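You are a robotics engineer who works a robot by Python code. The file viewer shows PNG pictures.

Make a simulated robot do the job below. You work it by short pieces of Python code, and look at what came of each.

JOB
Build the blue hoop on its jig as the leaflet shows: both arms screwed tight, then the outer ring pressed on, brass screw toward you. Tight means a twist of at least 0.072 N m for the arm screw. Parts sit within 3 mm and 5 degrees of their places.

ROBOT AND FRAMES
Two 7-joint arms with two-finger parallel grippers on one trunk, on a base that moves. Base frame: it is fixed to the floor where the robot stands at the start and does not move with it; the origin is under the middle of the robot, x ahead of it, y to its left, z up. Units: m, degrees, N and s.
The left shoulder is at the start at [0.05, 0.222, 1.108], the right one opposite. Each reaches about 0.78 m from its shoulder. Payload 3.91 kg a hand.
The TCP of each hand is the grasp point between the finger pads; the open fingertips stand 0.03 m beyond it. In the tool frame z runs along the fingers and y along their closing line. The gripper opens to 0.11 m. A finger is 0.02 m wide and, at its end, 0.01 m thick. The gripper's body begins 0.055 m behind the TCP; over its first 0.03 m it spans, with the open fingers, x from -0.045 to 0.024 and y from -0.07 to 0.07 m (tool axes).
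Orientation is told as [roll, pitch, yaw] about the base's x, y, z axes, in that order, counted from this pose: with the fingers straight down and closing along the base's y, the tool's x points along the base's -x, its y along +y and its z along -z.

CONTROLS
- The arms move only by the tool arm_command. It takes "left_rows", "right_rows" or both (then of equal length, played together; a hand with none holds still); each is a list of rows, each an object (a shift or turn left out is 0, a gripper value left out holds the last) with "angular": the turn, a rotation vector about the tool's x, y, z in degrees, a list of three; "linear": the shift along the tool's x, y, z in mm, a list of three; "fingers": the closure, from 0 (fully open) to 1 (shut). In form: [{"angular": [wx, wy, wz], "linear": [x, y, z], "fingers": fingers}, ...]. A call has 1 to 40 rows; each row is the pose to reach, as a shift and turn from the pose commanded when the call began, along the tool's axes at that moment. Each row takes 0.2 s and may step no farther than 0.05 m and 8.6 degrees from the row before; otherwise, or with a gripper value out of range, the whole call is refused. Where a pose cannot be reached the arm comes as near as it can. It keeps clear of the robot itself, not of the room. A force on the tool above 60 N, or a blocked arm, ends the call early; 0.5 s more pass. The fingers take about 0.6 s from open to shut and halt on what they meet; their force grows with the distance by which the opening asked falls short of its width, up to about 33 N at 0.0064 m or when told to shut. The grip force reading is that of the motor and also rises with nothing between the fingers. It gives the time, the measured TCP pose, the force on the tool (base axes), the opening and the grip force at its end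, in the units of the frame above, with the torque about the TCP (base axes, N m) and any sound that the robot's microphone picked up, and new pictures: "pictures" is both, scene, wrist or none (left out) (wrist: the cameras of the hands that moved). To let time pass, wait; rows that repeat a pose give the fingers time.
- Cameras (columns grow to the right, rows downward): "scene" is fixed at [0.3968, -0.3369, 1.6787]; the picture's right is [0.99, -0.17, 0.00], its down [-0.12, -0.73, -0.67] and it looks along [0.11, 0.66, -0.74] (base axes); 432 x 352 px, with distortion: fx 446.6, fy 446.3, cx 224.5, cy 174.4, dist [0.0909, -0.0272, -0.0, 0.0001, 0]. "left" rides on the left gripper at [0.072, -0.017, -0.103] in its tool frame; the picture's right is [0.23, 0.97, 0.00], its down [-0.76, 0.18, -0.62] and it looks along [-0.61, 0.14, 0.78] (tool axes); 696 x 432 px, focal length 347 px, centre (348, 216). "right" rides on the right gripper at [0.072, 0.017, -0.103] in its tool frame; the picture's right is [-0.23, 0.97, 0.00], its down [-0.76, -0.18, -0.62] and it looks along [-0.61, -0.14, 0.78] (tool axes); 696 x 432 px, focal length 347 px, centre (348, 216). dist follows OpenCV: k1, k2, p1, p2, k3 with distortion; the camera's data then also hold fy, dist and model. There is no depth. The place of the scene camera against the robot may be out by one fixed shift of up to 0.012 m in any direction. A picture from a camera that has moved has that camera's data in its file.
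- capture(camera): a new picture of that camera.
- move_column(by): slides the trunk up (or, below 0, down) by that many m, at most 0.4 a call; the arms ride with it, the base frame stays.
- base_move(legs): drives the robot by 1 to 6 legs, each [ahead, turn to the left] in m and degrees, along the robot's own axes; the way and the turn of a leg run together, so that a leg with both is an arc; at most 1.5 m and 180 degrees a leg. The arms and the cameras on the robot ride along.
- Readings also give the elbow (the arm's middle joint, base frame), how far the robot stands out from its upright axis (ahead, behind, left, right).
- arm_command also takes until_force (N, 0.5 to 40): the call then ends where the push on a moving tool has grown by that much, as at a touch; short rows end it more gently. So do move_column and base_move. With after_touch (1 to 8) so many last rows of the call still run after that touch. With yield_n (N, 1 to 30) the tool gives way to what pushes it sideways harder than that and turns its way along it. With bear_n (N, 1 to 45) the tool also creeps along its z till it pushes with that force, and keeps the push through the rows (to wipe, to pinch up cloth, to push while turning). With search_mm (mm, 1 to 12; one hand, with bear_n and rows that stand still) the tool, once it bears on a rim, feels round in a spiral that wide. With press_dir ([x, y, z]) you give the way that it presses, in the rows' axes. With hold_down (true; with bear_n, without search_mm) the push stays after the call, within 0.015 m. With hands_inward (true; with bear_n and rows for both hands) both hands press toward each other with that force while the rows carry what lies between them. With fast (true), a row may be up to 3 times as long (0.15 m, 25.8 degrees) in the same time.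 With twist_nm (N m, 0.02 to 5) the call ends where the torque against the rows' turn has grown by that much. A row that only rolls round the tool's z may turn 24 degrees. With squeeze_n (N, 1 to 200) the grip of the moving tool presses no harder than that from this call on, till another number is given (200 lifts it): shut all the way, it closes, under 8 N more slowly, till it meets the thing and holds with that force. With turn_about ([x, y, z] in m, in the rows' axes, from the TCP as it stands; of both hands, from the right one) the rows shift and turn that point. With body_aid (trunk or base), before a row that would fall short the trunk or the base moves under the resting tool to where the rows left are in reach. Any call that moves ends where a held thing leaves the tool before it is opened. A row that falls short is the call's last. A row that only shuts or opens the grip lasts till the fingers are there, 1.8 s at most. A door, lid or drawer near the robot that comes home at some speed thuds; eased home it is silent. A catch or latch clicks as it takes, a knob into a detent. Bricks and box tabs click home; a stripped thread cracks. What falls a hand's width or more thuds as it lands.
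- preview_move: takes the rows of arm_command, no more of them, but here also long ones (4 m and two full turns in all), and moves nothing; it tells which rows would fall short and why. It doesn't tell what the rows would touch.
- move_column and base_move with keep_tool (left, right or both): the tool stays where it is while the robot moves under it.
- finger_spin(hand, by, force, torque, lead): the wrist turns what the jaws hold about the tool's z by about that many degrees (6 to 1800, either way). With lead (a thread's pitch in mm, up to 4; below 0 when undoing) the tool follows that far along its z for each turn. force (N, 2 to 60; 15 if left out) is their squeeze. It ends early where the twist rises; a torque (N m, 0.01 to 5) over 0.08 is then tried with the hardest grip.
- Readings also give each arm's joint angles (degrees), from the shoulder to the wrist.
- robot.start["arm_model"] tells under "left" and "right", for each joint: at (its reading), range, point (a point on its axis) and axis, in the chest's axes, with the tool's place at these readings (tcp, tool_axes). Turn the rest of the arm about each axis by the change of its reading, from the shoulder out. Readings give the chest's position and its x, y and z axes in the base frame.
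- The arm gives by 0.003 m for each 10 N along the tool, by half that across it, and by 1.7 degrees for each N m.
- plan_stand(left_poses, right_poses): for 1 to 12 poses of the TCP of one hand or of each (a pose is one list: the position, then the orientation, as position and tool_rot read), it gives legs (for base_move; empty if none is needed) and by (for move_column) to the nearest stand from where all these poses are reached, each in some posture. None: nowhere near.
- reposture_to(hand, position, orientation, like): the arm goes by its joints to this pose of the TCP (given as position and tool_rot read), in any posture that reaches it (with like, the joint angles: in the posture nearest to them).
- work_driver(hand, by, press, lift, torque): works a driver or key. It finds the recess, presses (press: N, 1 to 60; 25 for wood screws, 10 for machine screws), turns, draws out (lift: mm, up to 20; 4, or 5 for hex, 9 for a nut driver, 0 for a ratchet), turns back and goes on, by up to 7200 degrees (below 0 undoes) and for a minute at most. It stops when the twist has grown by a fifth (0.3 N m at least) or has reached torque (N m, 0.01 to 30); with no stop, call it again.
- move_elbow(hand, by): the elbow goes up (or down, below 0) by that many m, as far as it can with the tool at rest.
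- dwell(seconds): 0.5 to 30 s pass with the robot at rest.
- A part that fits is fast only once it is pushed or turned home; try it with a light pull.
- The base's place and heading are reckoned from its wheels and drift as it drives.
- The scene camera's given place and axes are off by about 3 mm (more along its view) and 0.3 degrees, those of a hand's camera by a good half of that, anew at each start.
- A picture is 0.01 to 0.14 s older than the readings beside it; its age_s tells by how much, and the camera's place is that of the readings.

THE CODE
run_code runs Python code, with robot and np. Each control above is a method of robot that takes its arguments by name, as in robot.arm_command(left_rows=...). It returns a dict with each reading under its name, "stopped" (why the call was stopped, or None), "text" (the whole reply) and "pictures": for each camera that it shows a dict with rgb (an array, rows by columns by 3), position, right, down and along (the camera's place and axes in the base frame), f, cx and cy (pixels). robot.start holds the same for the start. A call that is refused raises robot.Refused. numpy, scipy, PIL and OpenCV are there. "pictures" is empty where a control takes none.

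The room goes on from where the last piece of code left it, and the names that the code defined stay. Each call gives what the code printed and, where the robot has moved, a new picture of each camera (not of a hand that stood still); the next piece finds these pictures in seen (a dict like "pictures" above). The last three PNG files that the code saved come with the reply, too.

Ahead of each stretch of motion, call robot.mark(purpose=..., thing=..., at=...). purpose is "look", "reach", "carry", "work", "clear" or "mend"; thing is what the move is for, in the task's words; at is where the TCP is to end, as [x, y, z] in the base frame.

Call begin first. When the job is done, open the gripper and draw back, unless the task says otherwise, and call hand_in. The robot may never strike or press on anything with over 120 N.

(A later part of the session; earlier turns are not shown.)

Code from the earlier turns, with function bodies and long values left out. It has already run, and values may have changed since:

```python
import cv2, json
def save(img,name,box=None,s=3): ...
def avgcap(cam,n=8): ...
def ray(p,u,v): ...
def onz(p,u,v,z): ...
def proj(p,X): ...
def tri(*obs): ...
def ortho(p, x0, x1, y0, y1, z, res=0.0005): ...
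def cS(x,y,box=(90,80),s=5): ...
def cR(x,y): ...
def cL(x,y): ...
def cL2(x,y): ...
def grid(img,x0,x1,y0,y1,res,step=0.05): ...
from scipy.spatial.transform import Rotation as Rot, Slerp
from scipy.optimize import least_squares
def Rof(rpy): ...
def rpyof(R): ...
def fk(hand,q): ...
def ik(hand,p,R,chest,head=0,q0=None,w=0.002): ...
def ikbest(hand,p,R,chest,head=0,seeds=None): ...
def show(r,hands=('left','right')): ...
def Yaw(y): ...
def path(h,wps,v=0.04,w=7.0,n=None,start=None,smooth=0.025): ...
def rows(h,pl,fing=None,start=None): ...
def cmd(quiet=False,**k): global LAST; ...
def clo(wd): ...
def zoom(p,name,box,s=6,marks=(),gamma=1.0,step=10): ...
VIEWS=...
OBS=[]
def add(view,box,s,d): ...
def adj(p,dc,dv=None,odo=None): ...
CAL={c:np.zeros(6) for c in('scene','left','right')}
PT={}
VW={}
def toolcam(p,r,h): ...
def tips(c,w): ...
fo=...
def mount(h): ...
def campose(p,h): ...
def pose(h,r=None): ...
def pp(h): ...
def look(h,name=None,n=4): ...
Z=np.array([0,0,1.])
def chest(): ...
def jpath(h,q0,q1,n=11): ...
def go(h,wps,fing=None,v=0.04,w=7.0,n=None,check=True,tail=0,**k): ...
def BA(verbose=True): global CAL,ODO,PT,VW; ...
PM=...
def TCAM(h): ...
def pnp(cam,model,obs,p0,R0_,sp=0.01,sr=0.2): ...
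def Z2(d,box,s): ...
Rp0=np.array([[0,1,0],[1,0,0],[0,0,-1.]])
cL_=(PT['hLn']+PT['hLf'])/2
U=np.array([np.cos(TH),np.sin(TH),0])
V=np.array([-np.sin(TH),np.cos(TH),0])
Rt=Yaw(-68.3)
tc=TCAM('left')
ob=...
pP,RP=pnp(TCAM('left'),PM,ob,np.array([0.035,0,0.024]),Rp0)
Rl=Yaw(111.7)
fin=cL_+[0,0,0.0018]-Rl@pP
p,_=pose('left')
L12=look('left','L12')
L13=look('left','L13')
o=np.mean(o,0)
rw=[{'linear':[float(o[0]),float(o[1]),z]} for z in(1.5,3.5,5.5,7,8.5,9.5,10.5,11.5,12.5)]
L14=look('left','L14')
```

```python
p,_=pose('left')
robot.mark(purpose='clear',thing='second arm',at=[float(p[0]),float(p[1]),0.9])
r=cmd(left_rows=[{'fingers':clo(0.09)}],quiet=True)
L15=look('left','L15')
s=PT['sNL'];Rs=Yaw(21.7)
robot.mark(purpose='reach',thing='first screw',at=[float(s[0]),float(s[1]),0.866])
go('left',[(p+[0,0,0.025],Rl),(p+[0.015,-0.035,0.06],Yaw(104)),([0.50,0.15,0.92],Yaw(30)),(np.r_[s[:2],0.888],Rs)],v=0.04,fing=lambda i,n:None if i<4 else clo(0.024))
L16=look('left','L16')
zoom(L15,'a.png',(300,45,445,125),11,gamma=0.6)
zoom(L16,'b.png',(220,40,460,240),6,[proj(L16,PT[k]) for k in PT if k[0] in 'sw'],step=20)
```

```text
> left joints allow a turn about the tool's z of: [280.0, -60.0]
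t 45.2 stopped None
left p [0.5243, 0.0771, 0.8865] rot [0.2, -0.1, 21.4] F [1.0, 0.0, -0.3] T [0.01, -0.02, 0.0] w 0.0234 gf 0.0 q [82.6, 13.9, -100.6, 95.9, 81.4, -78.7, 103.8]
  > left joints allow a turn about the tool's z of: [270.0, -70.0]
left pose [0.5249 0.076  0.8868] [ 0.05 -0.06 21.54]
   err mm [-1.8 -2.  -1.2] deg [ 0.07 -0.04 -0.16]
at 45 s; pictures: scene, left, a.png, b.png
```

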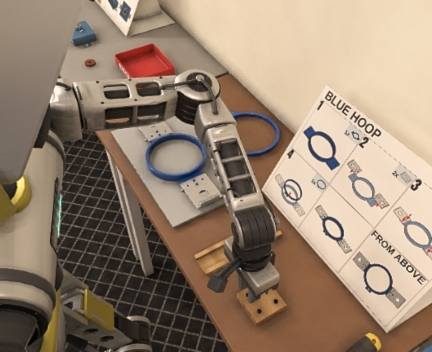

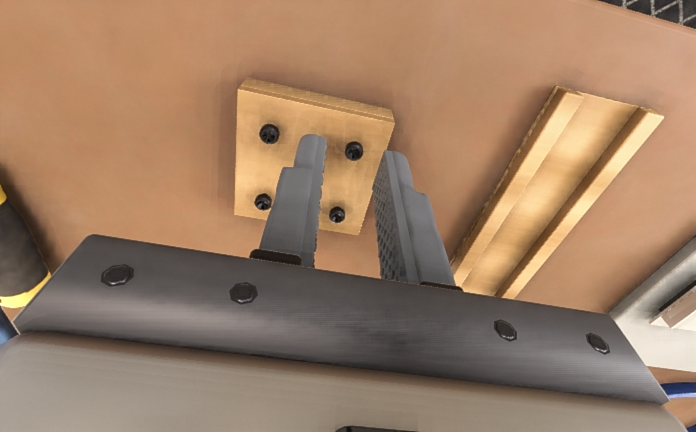

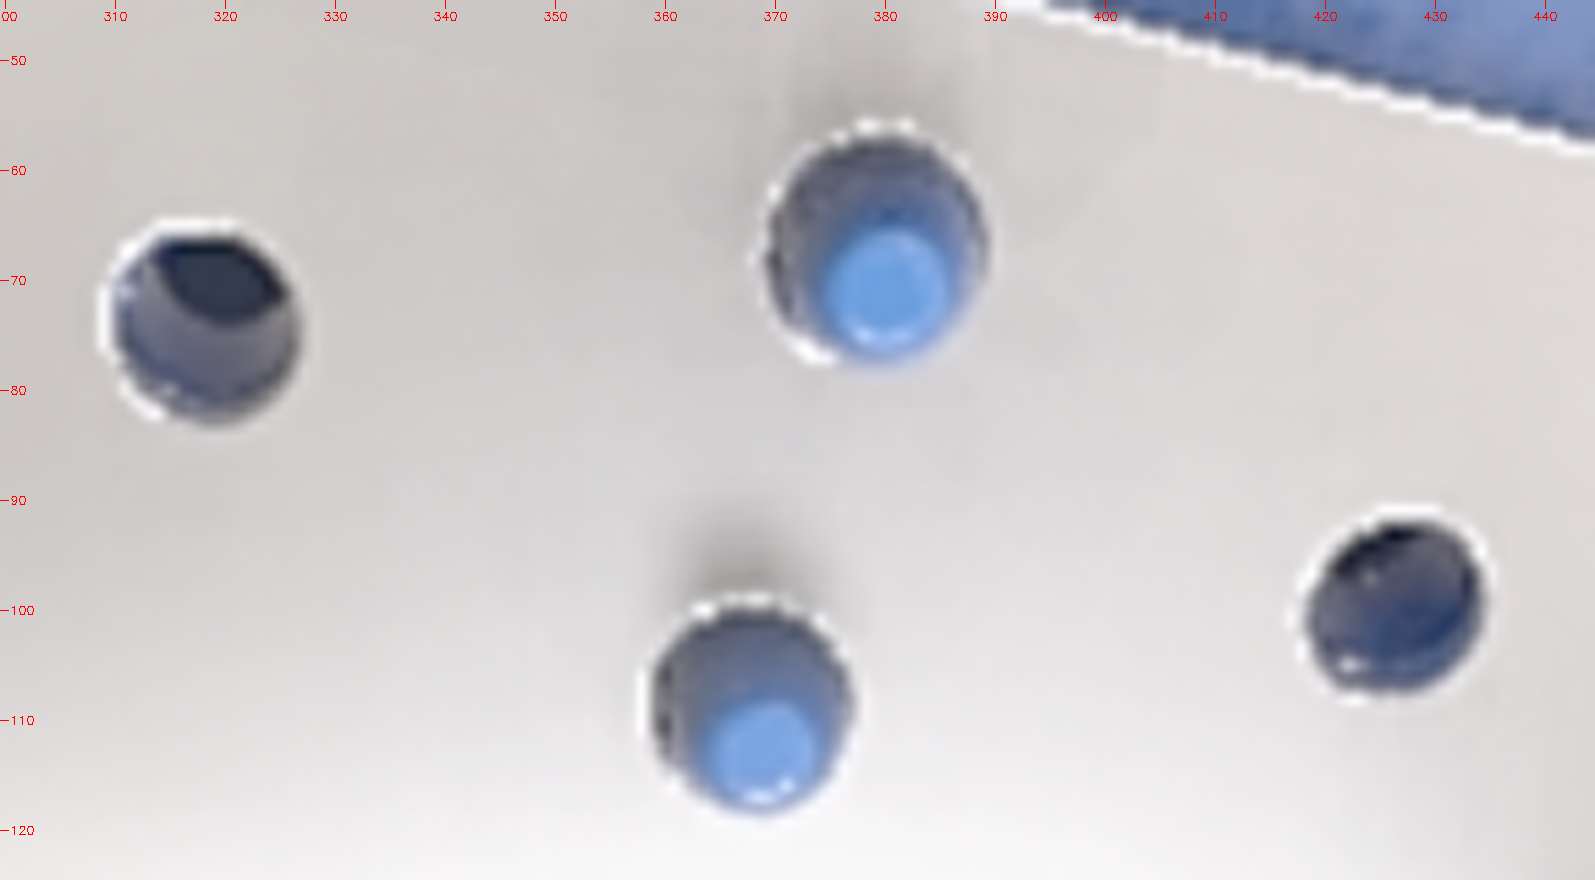

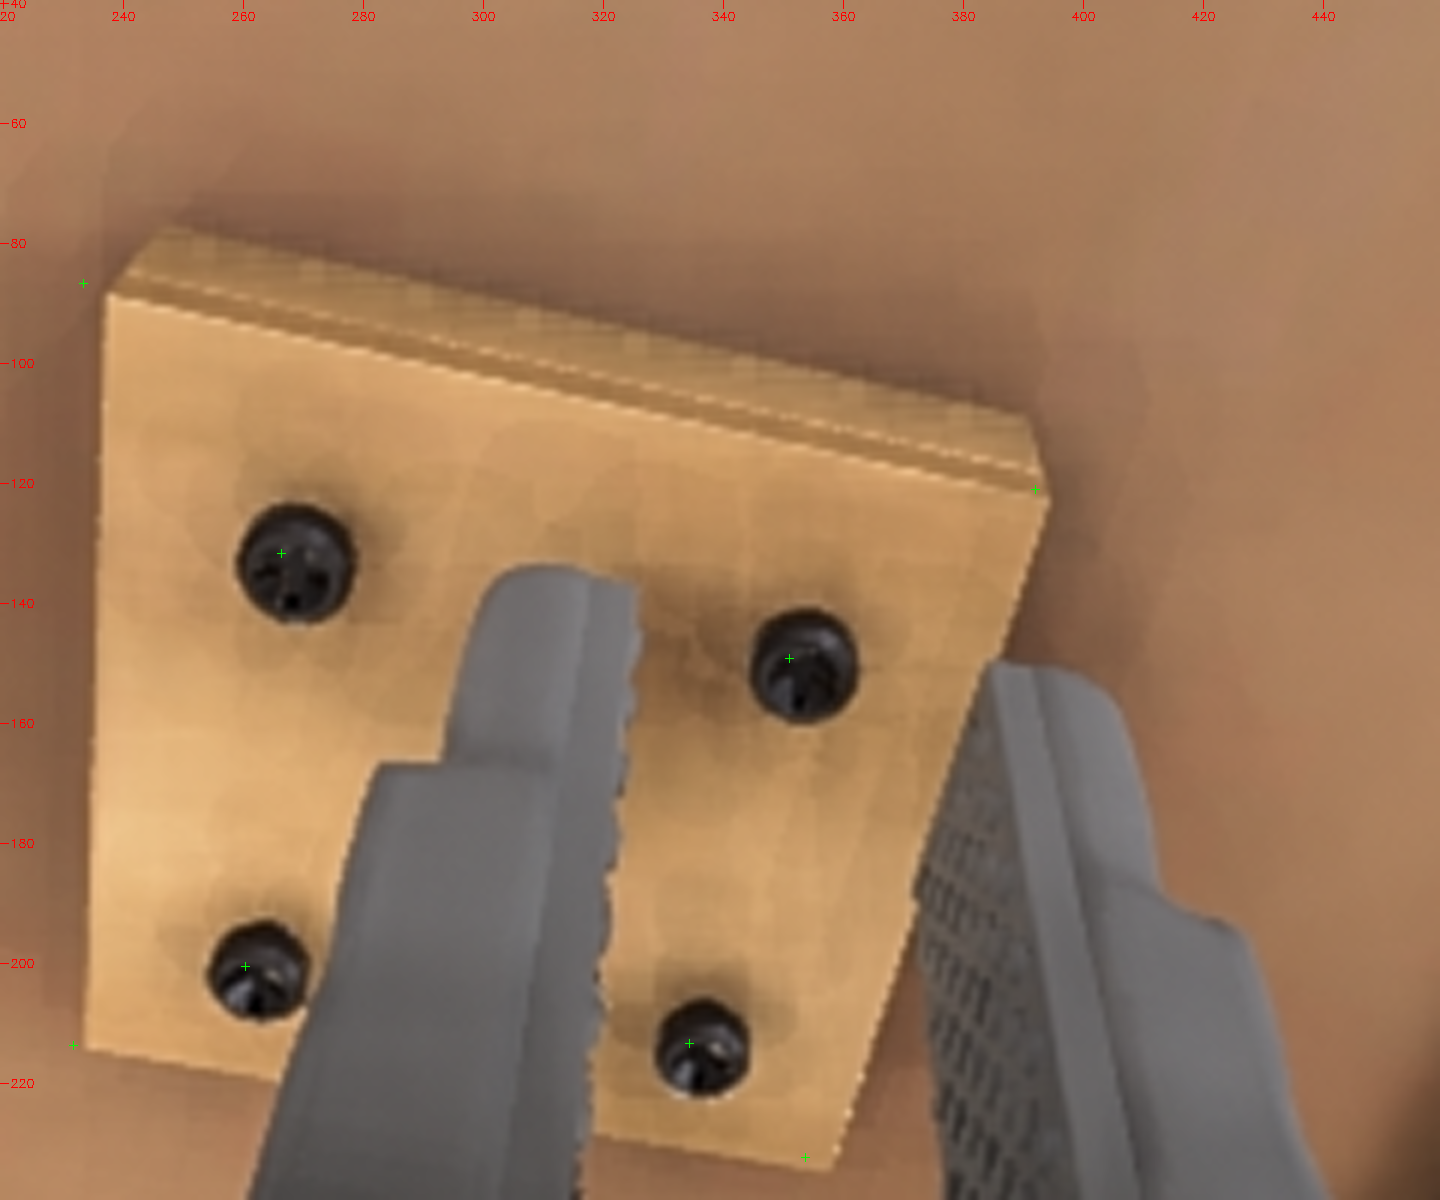

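```python
add('L16',(220,40),6,{'sNR':(297,564),'sNL':(805,666),'sFR':(258,971),'sFL':(703,1047),'wNR':(107,293),'wNL':(1052,500),'wFL':(833,1171),'wFR':(84,1047)})
add('L5',(200,0),4,{'a1n':(482,257),'a1f':(869,349),'a1pi':(699,230),'a1po':(658,382),'a1big':(584,664),'a1cin':(337,43),'a1cif':(1078,234),'a1con':(260,817),'a1cof':(795,913)})
add('L10',(200,0),4,{'a2n':(480,243),'a2f':(870,338),'a2pi':(698,218),'a2po':(658,372),'a2big':(583,657),'a2cin':(333,27),'a2cif':(1081,220),'a2con':(257,809),'a2cof':(795,905)})
fo+=[(0.0234,1,-1,*cS(637,588,(220,40),6)),(0.0234,1,1,*cS(989,661,(220,40),6)),(0.0234,-1,1,*cS(914,888,(220,40),6))]
BA()
for k in sorted(PT):
    if k[0] in 'swh': print(k,PT[k])
tc=TCAM('left')
print(campose(VW['L16'],'left'))
def blob(p,u,v,rad=16,thr=0.5):
    g=p['rgb'].astype(float).mean(2);u0,v0=int(round(u)),int(round(v))
    sub=cv2.resize(g[v0-rad:v0+rad+1,u0-rad:u0+rad+1],None,fx=8,fy=8,interpolation=cv2.INTER_CUBIC)
    lo=np.percentile(sub,8);hi=np.percentile(sub,70);m=(sub<lo+(hi-lo)*thr).astype(np.uint8)
    cs,_=cv2.findContours(m,cv2.RETR_EXTERNAL,cv2.CHAIN_APPROX_NONE);c_=max(cs,key=cv2.contourArea)
    (x,y),(a,b),an=cv2.fitEllipse(cv2.convexHull(c_))
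    return u0-rad+(x+.5)/8-.5,v0-rad+(y+.5)/8-.5,a/8,b/8,an
print(blob(L16,353.7,150.5,13))
```

```text
cost 127.31817609930867 rms 0.177941946707291 odo [0.0019 0.0004 0.0022] fing [-0.2  0.7  0.2 -0.1 -0.1  0.6  2.4  0.5 -2.5 -0.4 -1.8 -1.7]
scene [3.3445 4.0114 5.0751] [ 0.1113  0.5338 -0.1918]
left [-0.4763 -1.1916 -0.7525] [-0.0802 -0.1919  0.1594]
right [ 0.0256 -0.0383  3.5817] [-0.2252  0.062   0.0665]
   S0 [ 0.03 -0.   -0.05] [ 0.   -0.01 -0.01]
   L0 [ 0.16 -0.26 -0.16] [0.01 0.03 0.01]
   R0 [-0.13  0.26  0.28] [0.   0.02 0.01]
   L1 [-0.59 -0.45  0.48] [-0.02  0.04 -0.01]
   R1 [ 0.43 -0.32 -0.69] [ 0.01 -0.07 -0.01]
   L2 [ 0.42  0.39 -0.43] [-0.02 -0.06  0.01]
   L3 [-0.34 -0.39 -0.33] [-0.04  0.08 -0.13]
   L4 [0.17 1.12 0.61] [ 0.   -0.01  0.03]
   L5 [0.09 0.   0.28] [0.   0.   0.04]
   L10 [-0.14  0.43 -0.08] [ 0.03 -0.02  0.04]
   L16 [-0.11 -0.65  0.08] [-0.02 -0.02 -0.03]
hLf [0.401  0.5981 0.8374]
hLn [0.3634 0.5831 0.8374]
hRf [0.4778 0.4047 0.8374]
hRn [0.4405 0.3898 0.8373]
sFL [0.5634 0.0931 0.841 ]
sFR [0.5784 0.0559 0.841 ]
sNL [0.5264 0.0785 0.8412]
sNR [0.5412 0.0414 0.8411]
wFL [0.5726 0.1142 0.8361]
wFR [0.5993 0.047  0.8364]
wNL [0.5057 0.0875 0.8367]
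wNR [0.5322 0.0208 0.837 ]
(array([0.5243, 0.0739, 0.8868]), array([[-0.9319, -0.3626,  0.0026],
       [-0.3626,  0.9319,  0.001 ],
       [-0.0028,  0.    , -1.    ]]))
(353.41609287261963, 150.51390933990479, 18.703136444091797, 19.53703498840332, 4.318469524383545)
at 45 s; pictures: none, as the robot has not moved
```

```python
def f(x): return np.concatenate([proj(tc,[x[0]+sx*x[1],x[2]+sy*(w/2+x[4]),x[3]])-[u,v] for w,sx,sy,u,v in fo])
sF=least_squares(f,[0,0.01,0,0.03,0]);print(sF.x,np.round(sF.fun,1))
b=blob(L16,353.7,150.5,13)
X=onz(tc,b[0],b[1],0.0457);print(X*1000)
dx,dy=float(X[0]*1000),float(X[1]*1000)
rw=[{'linear':[dx*a,dy*a,z]} for a,z in((0.5,4),(1,9),(1,13),(1,16),(1,18),(1,19.5),(1,20.5),(1,21.5),(1,22.5),(1,23.5),(1,24.5))]
r=cmd(left_rows=rw,until_force=2.5);pp('left')
L17=look('left','L17')
zoom(L17,'b.png',(220,40,460,260),6,step=20)
```

```text
[-0.0015  0.0098  0.0003  0.0311  0.0011] [ 0.2  0.4 -0.  -0.3  0.3  0.2 -0.   0.7  0.  -0.3 -0.3  0.5 -0.1 -0.2
 -0.2 -0.1  0.2 -0.9]
[-2.5237  2.2604 45.7   ]
t 47.4 stopped stopped in row 9 (left hand): the force on the tool changed by as much as was asked; the commanded pose now lies on the row's line, as far along as the tool got
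left p [0.5273, 0.0803, 0.8671] rot [0.1, -0.1, 21.6] F [0.0, -0.2, 1.0] T [0.0, 0.05, -0.03] w 0.0234 gf 0.0 q [80.6, 14.1, -101.7, 94.5, 79.5, -77.0, 102.9]
  > left joints allow a turn about the tool's z of: [270.0, -70.0]
  > stopped in row 9 (left hand): the force on the tool changed by as much as was asked; the commanded pose now lies on the row's line, as far along as the tool got
left pose [0.5271 0.0811 0.8682] [ 0.16 -0.13 21.6 ]
at 47 s; pictures: scene, left, b.png
```

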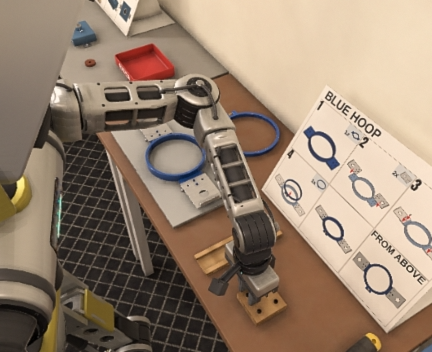

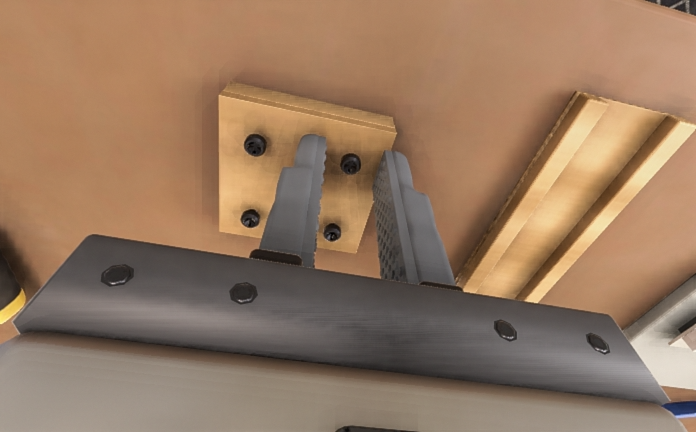

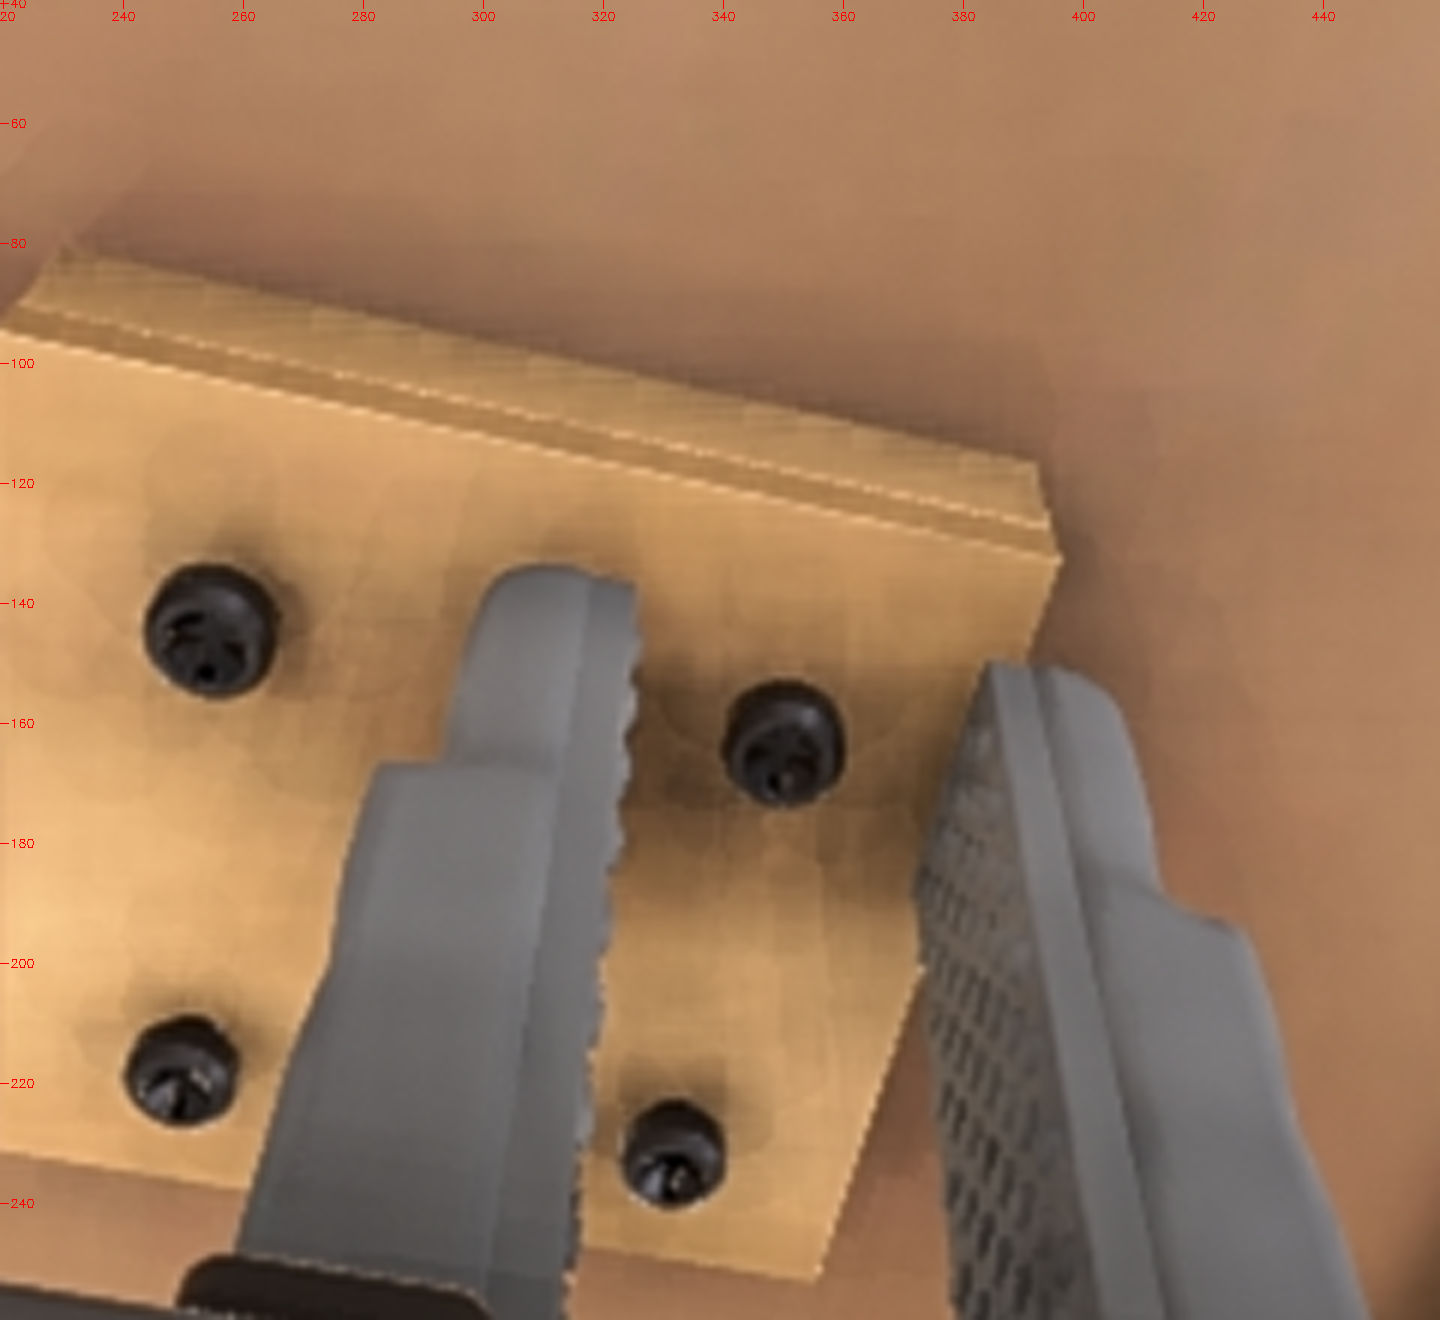

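```python
for k,uv_ in (('sNR',(254.7,144.6)),('sNL',(350,163.5)),('sFR',(250,218)),('sFL',(331.7,231.7))):
    b=blob(L17,*uv_,14);print(k,np.round(b,1));OBS.append(('L17',k,b[0],b[1]))
add('L17',(220,40),6,{'wNL':(1063,558),'wFL':(819,1281)})
fo_orig=list(fo);fo=[(w+0.0021,sx,sy,u,v) for w,sx,sy,u,v in fo_orig]
ZT=0.030;BA()
for k in sorted(PT):
    if k[0] in 'swh': print(k,PT[k])
tc=TCAM('left')
pc,Rc=campose(VIEWS['L17'][0],'left');print('L17',pc,VW['L17']['position']-adj(VIEWS['L17'][0],CAL['left'])['position'])
def intool(view,X):
    v=VW[view];M=np.array([v['right'],v['down'],v['along']]);q=M@(X-v['position'])
    return tc['position']+np.array([tc['right'],tc['down'],tc['along']]).T@q
for k in ('sNL','sNR','wNL','wFL'): print(k,intool('L17',PT[k])*1000)
def f(x): return np.concatenate([proj(tc,[x[0]+sx*x[1],x[2]+sy*(w/2+x[4]),x[3]])-[u,v] for w,sx,sy,u,v in fo_orig])
sF=least_squares(f,[0,0.01,0,0.03,0]);print(sF.x)
```

```text
sNR [256.2 144.1  22.6  25.3  80.6]
sNL [350.1 163.5  20.9  21.4 123.8]
sFR [250.4 217.8  18.6  20.   69.5]
sFL [331.7 231.5  18.   18.4 177.8]
cost 124.93902762664368 rms 0.17824282091655785 odo [0.002  0.0009 0.002 ] fing [ 0.3  0.2 -0.1  0.1  0.  -0.  -0.2  0.2 -0.4  0.3  0.5 -1.9]
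scene [2.9379 3.787  4.4677] [ 0.1626  0.4995 -0.1989]
left [-0.6231 -1.5588 -2.3723] [-0.0617 -0.1302  0.1546]
right [-0.0316 -0.194   2.3288] [-0.2161  0.1031  0.072 ]
   S0 [ 0.02 -0.   -0.04] [ 0.   -0.01 -0.  ]
   L0 [ 0.25 -0.13 -0.07] [0.04 0.01 0.02]
   R0 [-0.22  0.14  0.33] [-0.    0.02  0.01]
   L1 [-0.45  0.14  0.68] [ 0.02  0.01 -0.01]
   R1 [ 0.42 -0.18 -0.66] [ 0.02 -0.08 -0.  ]
   L2 [ 0.28  0.08 -0.42] [-0.03 -0.04 -0.01]
   L3 [-0.45 -0.67 -0.39] [-0.05  0.09 -0.14]
   L4 [0.05 0.74 0.52] [ 0.   -0.01  0.01]
   L5 [-0.01 -0.26  0.2 ] [-0.01  0.01  0.03]
   L10 [-0.24  0.22 -0.12] [ 0.03 -0.01  0.03]
   L16 [0.04 0.54 0.05] [ 0.08 -0.03 -0.02]
   L17 [ 0.31 -0.62 -0.06] [-0.1   0.01  0.03]
hLf [0.3999 0.599  0.8387]
hLn [0.3623 0.584  0.8387]
hRf [0.4768 0.4055 0.8385]
hRn [0.4395 0.3906 0.8384]
sFL [0.5627 0.0939 0.8418]
sFR [0.5776 0.0568 0.8418]
sNL [0.5256 0.0793 0.8419]
sNR [0.5403 0.0422 0.8418]
wFL [0.5717 0.1151 0.8372]
wFR [0.5986 0.0479 0.8371]
wNL [0.5048 0.0884 0.8375]
wNR [0.5314 0.0215 0.8376]
L17 [0.5271 0.0811 0.8682] [ 0.0003 -0.0006 -0.0001]
sNL [ 2.0466 -0.4004 26.1306]
sNR [  2.0339 -40.3043  26.2153]
wNL [18.0616 15.6953 30.5869]
wFL [-53.9608  15.9291  30.9352]
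[-0.0001  0.0098  0.      0.0301  0.0011]
at 47 s; pictures: none, as the robot has not moved
```

```python
r=cmd(left_rows=[{'linear':[1.2,-0.2,-0.6]},{'linear':[2.0,-0.4,-0.6]}],quiet=True)
L18=look('left','L18');b=blob(L18,349,168,14);print(np.round(b,1),onz(tc,b[0],b[1],0.0267)*1000)
X=onz(tc,b[0],b[1],0.0267)*1000
if np.hypot(X[0],X[1])<0.9:
    r=cmd(left_rows=[{'fingers':1.0}],squeeze_n=20);pp('left')
L19=look('left','L19')
zoom(L19,'b.png',(290,120,410,220),12,[proj(tc,[0,0,z]) for z in(0.0267,0.03,0.04)],gamma=0.6)
```

```text
> left joints allow a turn about the tool's z of: [270.0, -70.0]
[349.7 167.3  20.7  21.  105.6] [-0.2086 -0.1486 26.7   ]
t 49.0 stopped None
left p [0.5246, 0.0785, 0.8667] rot [0.0, -0.1, 21.6] F [0.4, 0.2, -0.5] T [0.0, -0.01, 0.04] w 0.0082 gf 24.8 q [80.5, 14.0, -101.7, 94.8, 79.3, -77.0, 103.3]
  > left joints allow a turn about the tool's z of: [270.0, -70.0]
left pose [0.5261 0.0794 0.8684] [-0.01 -0.13 21.71]
at 49 s; pictures: scene, left, b.png
```

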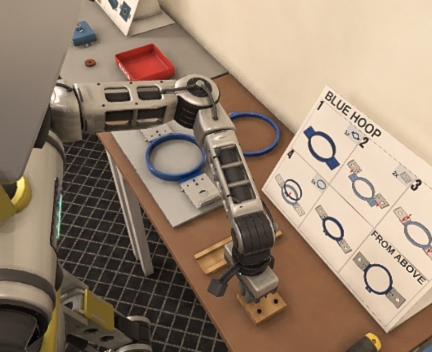

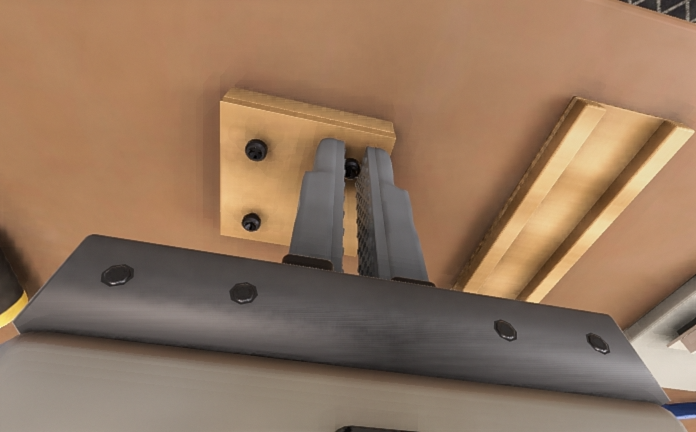

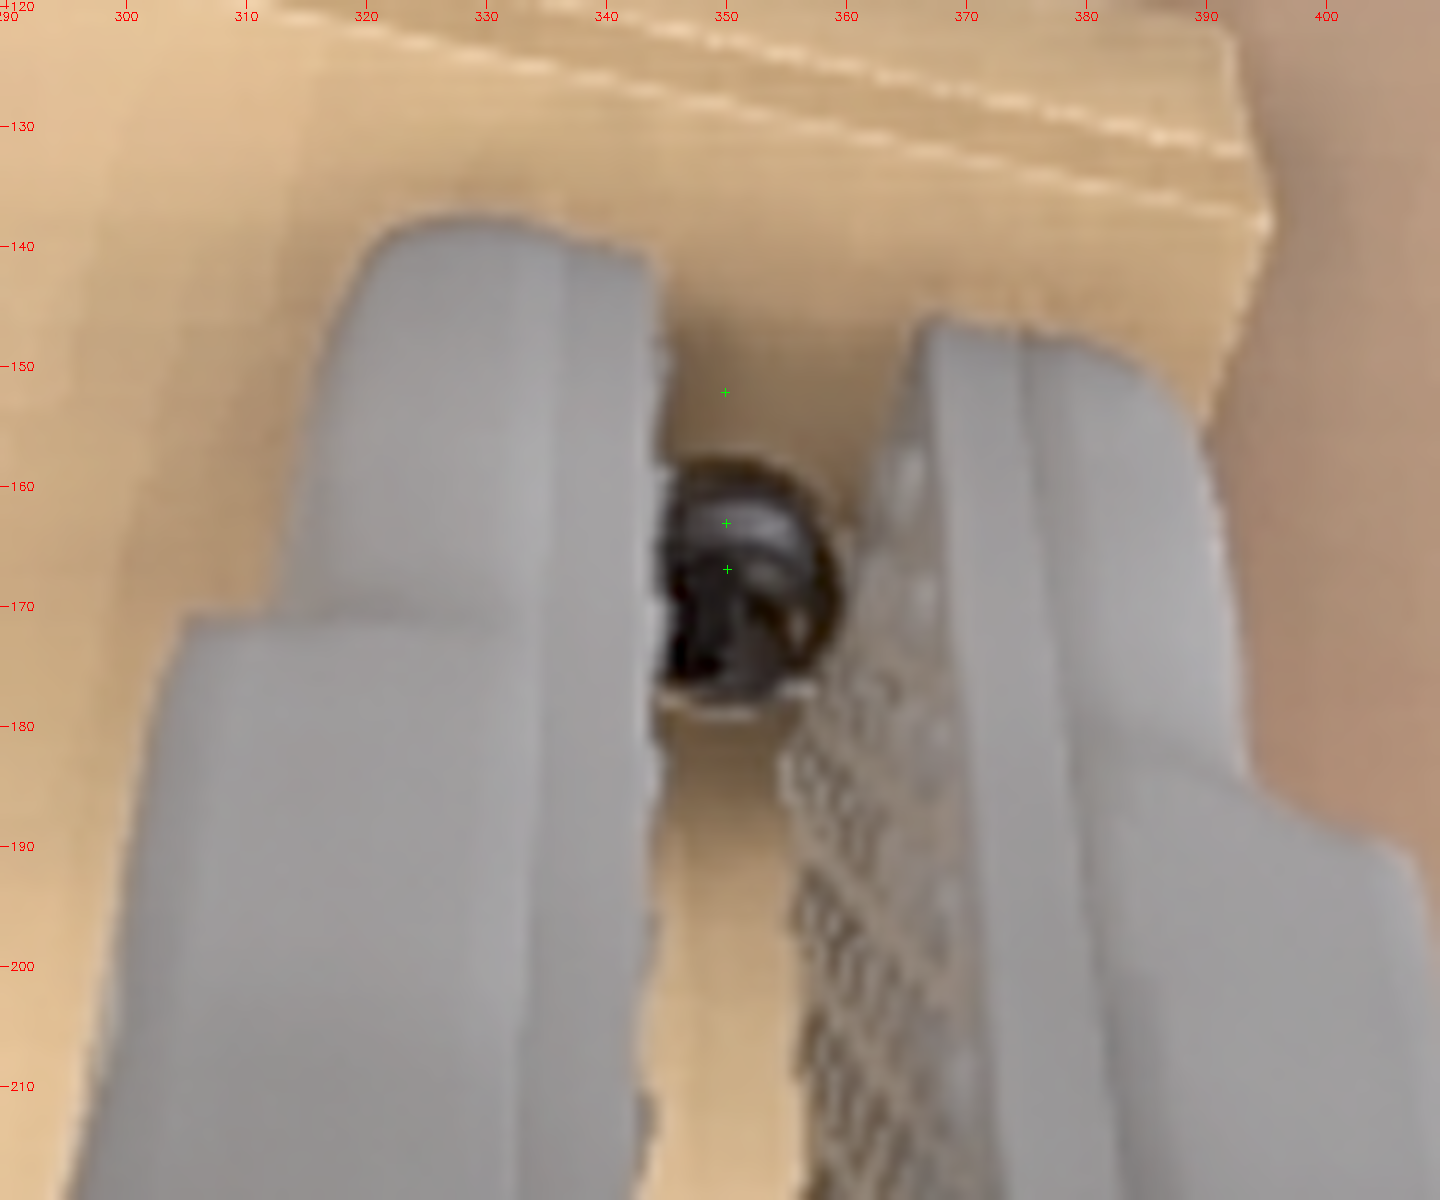

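```python
h=PT['hRn'];p,_=pose('left')
robot.mark(purpose='carry',thing='first screw into the right arm',at=[float(h[0]),float(h[1]),0.877])
go('left',[(p+[0,0,0.010],Rs),(p+[0,0,0.024],Rs),(p*0.75+np.r_[h[:2],p[2]]*0.25+[0,0,0.042],Rs),(p*0.12+np.r_[h[:2],p[2]]*0.88+[0,0,0.04],Rs),(np.r_[h[:2],0.896],Rs)],v=0.028)
L20=look('left','L20')
zoom(L20,'b.png',(290,100,410,200),12,[proj(tc,[0,0,z]) for z in(0.0267,0.03,0.04)]+[proj(L20,PT[k]+[0,0,0.002]) for k in('hRn','hRf')],gamma=0.6)
```

```text
t 52.4 stopped None
left p [0.4378, 0.394, 0.8939] rot [0.1, 0.3, 21.5] F [-0.1, -0.1, 0.2] T [-0.01, 0.02, 0.02] w 0.0082 gf 24.6 q [84.1, 80.6, -104.3, 127.7, 76.9, -74.9, 69.3]
  > left joints allow a turn about the tool's z of: [240.0, -100.0]
left pose [0.4368 0.3933 0.897 ] [ 0.04  0.19 21.67]
   err mm [-2.7  2.7  1. ] deg [-0.03  0.19 -0.03]
at 52 s; pictures: scene, left, b.png
```

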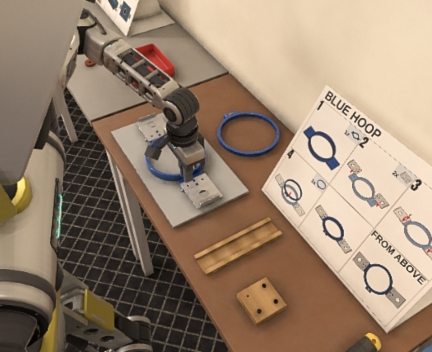

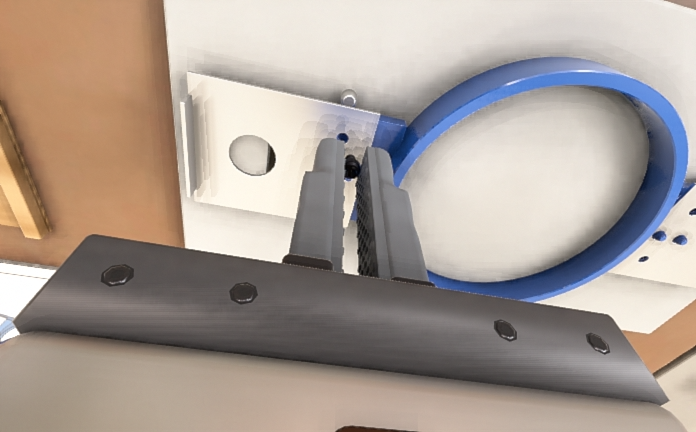

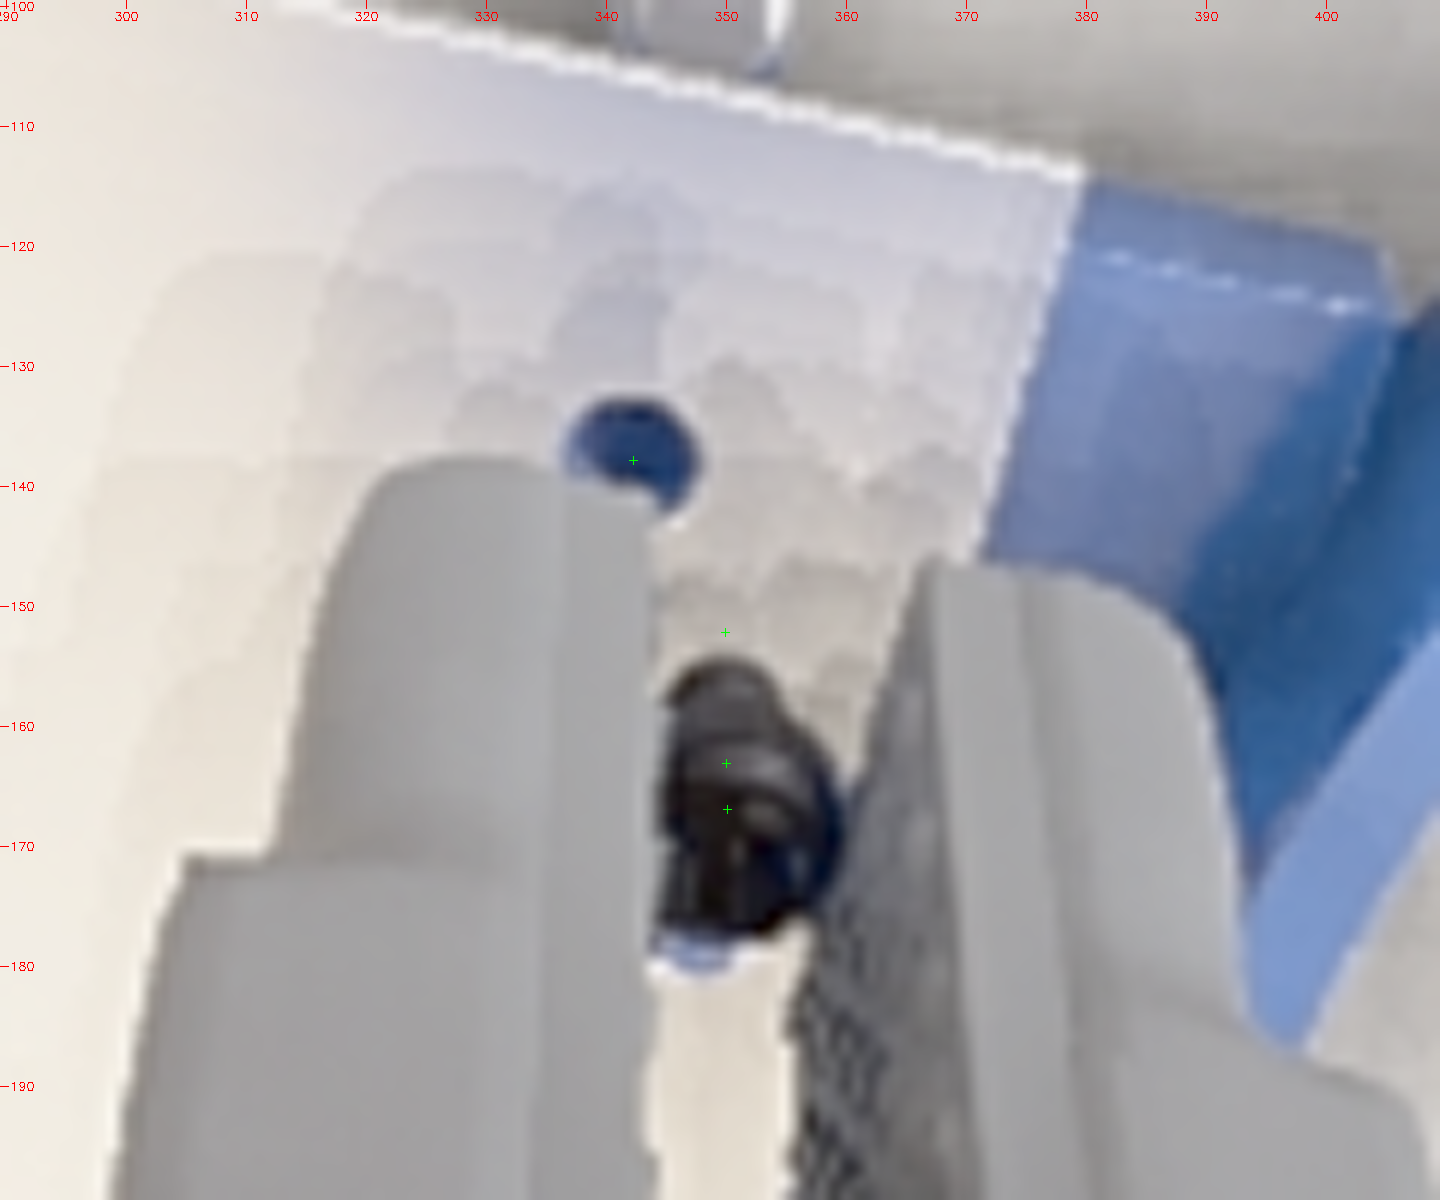

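```python
zoom(L20,'a.png',(170,55,420,235),6,step=20,gamma=1.6)
zoom(L20,'b.png',(600,170,696,300),8,step=20)
```

```text
at 52 s; pictures: a.png, b.png
```

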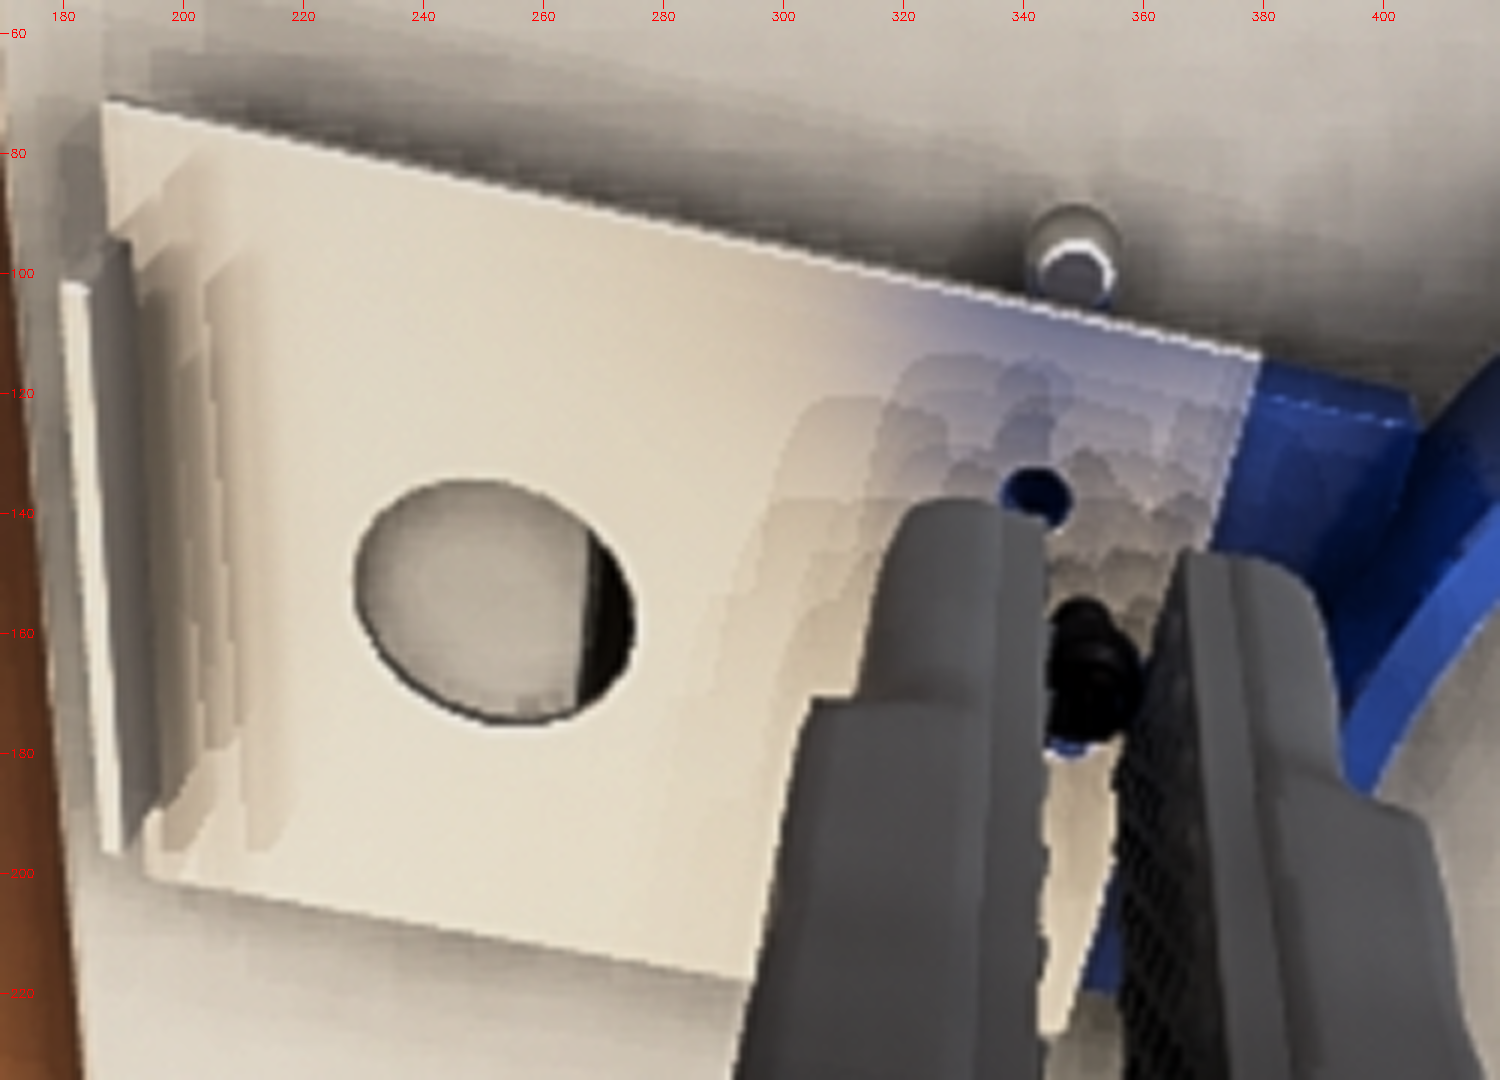

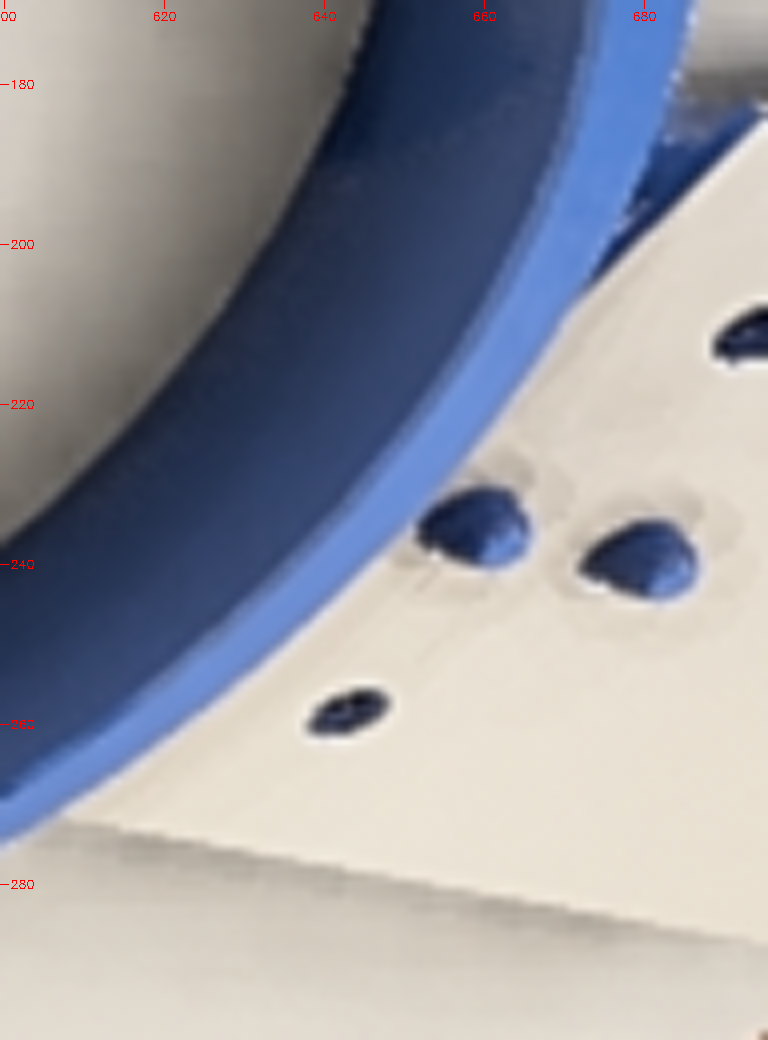

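```python
def plate_in_tool(view,obs,side):
    p,R=campose(view,'left') if False else pose('left')
    Rw=np.array([U,V,Z]).T if side=='R' else np.array([-U,-V,Z]).T
    cw=(PT['h%sn'%side]+PT['h%sf'%side])/2+[0,0,0.002]
    return pnp(tc,PM,obs,R.T@(cw-p),R.T@Rw,sp=0.002,sr=0.005)
ob=Z2({'n':(1036,499),'big':(495,602),'cin':(1262,354),'con':(103,103),'cof':(145,879),'cif':(1063,1038)},(170,55),6)
pP,RP=plate_in_tool(L20,ob,'R')
H=(pP+RP@PM['n'])*1000;print(H,RP)
dx,dy=float(H[0]+0.2),float(H[1]+0.3);dz=float(H[2]-35-5)
rw=[{'linear':[dx*a,dy*a,dz*b]} for a,b in((0.4,0.2),(0.9,0.55),(1,0.85),(1,1))]
r=cmd(left_rows=rw);pp('left')
L21=look('left','L21')
zoom(L21,'a.png',(150,55,420,250),6,step=20,gamma=1.6)
zoom(L21,'b.png',(320,120,380,190),16,[proj(tc,[0,0,z]) for z in(0.0267,0.035,0.04)],gamma=0.7)
```

```text
pnp res [-0.2  0.1 -0.3  1.   0.1  0.2 -0.  -0.7  0.5 -0.   0.  -0.4]
[-0.9174 -3.7757 54.9473] [[-1.      0.0023  0.007 ]
 [ 0.0023  1.      0.0028]
 [-0.007   0.0028 -1.    ]]
t 53.5 stopped None
left p [0.4399, 0.3878, 0.8787] rot [0.2, 0.3, 21.5] F [-0.3, -0.9, 0.4] T [0.0, -0.02, 0.0] w 0.0082 gf 24.8 q [84.5, 78.2, -108.1, 126.4, 74.8, -72.2, 71.1]
  > left joints allow a turn about the tool's z of: [240.0, -100.0]
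left pose [0.4401 0.3885 0.88  ] [ 0.08  0.31 21.7 ]
at 54 s; pictures: scene, left, a.png, b.png
```

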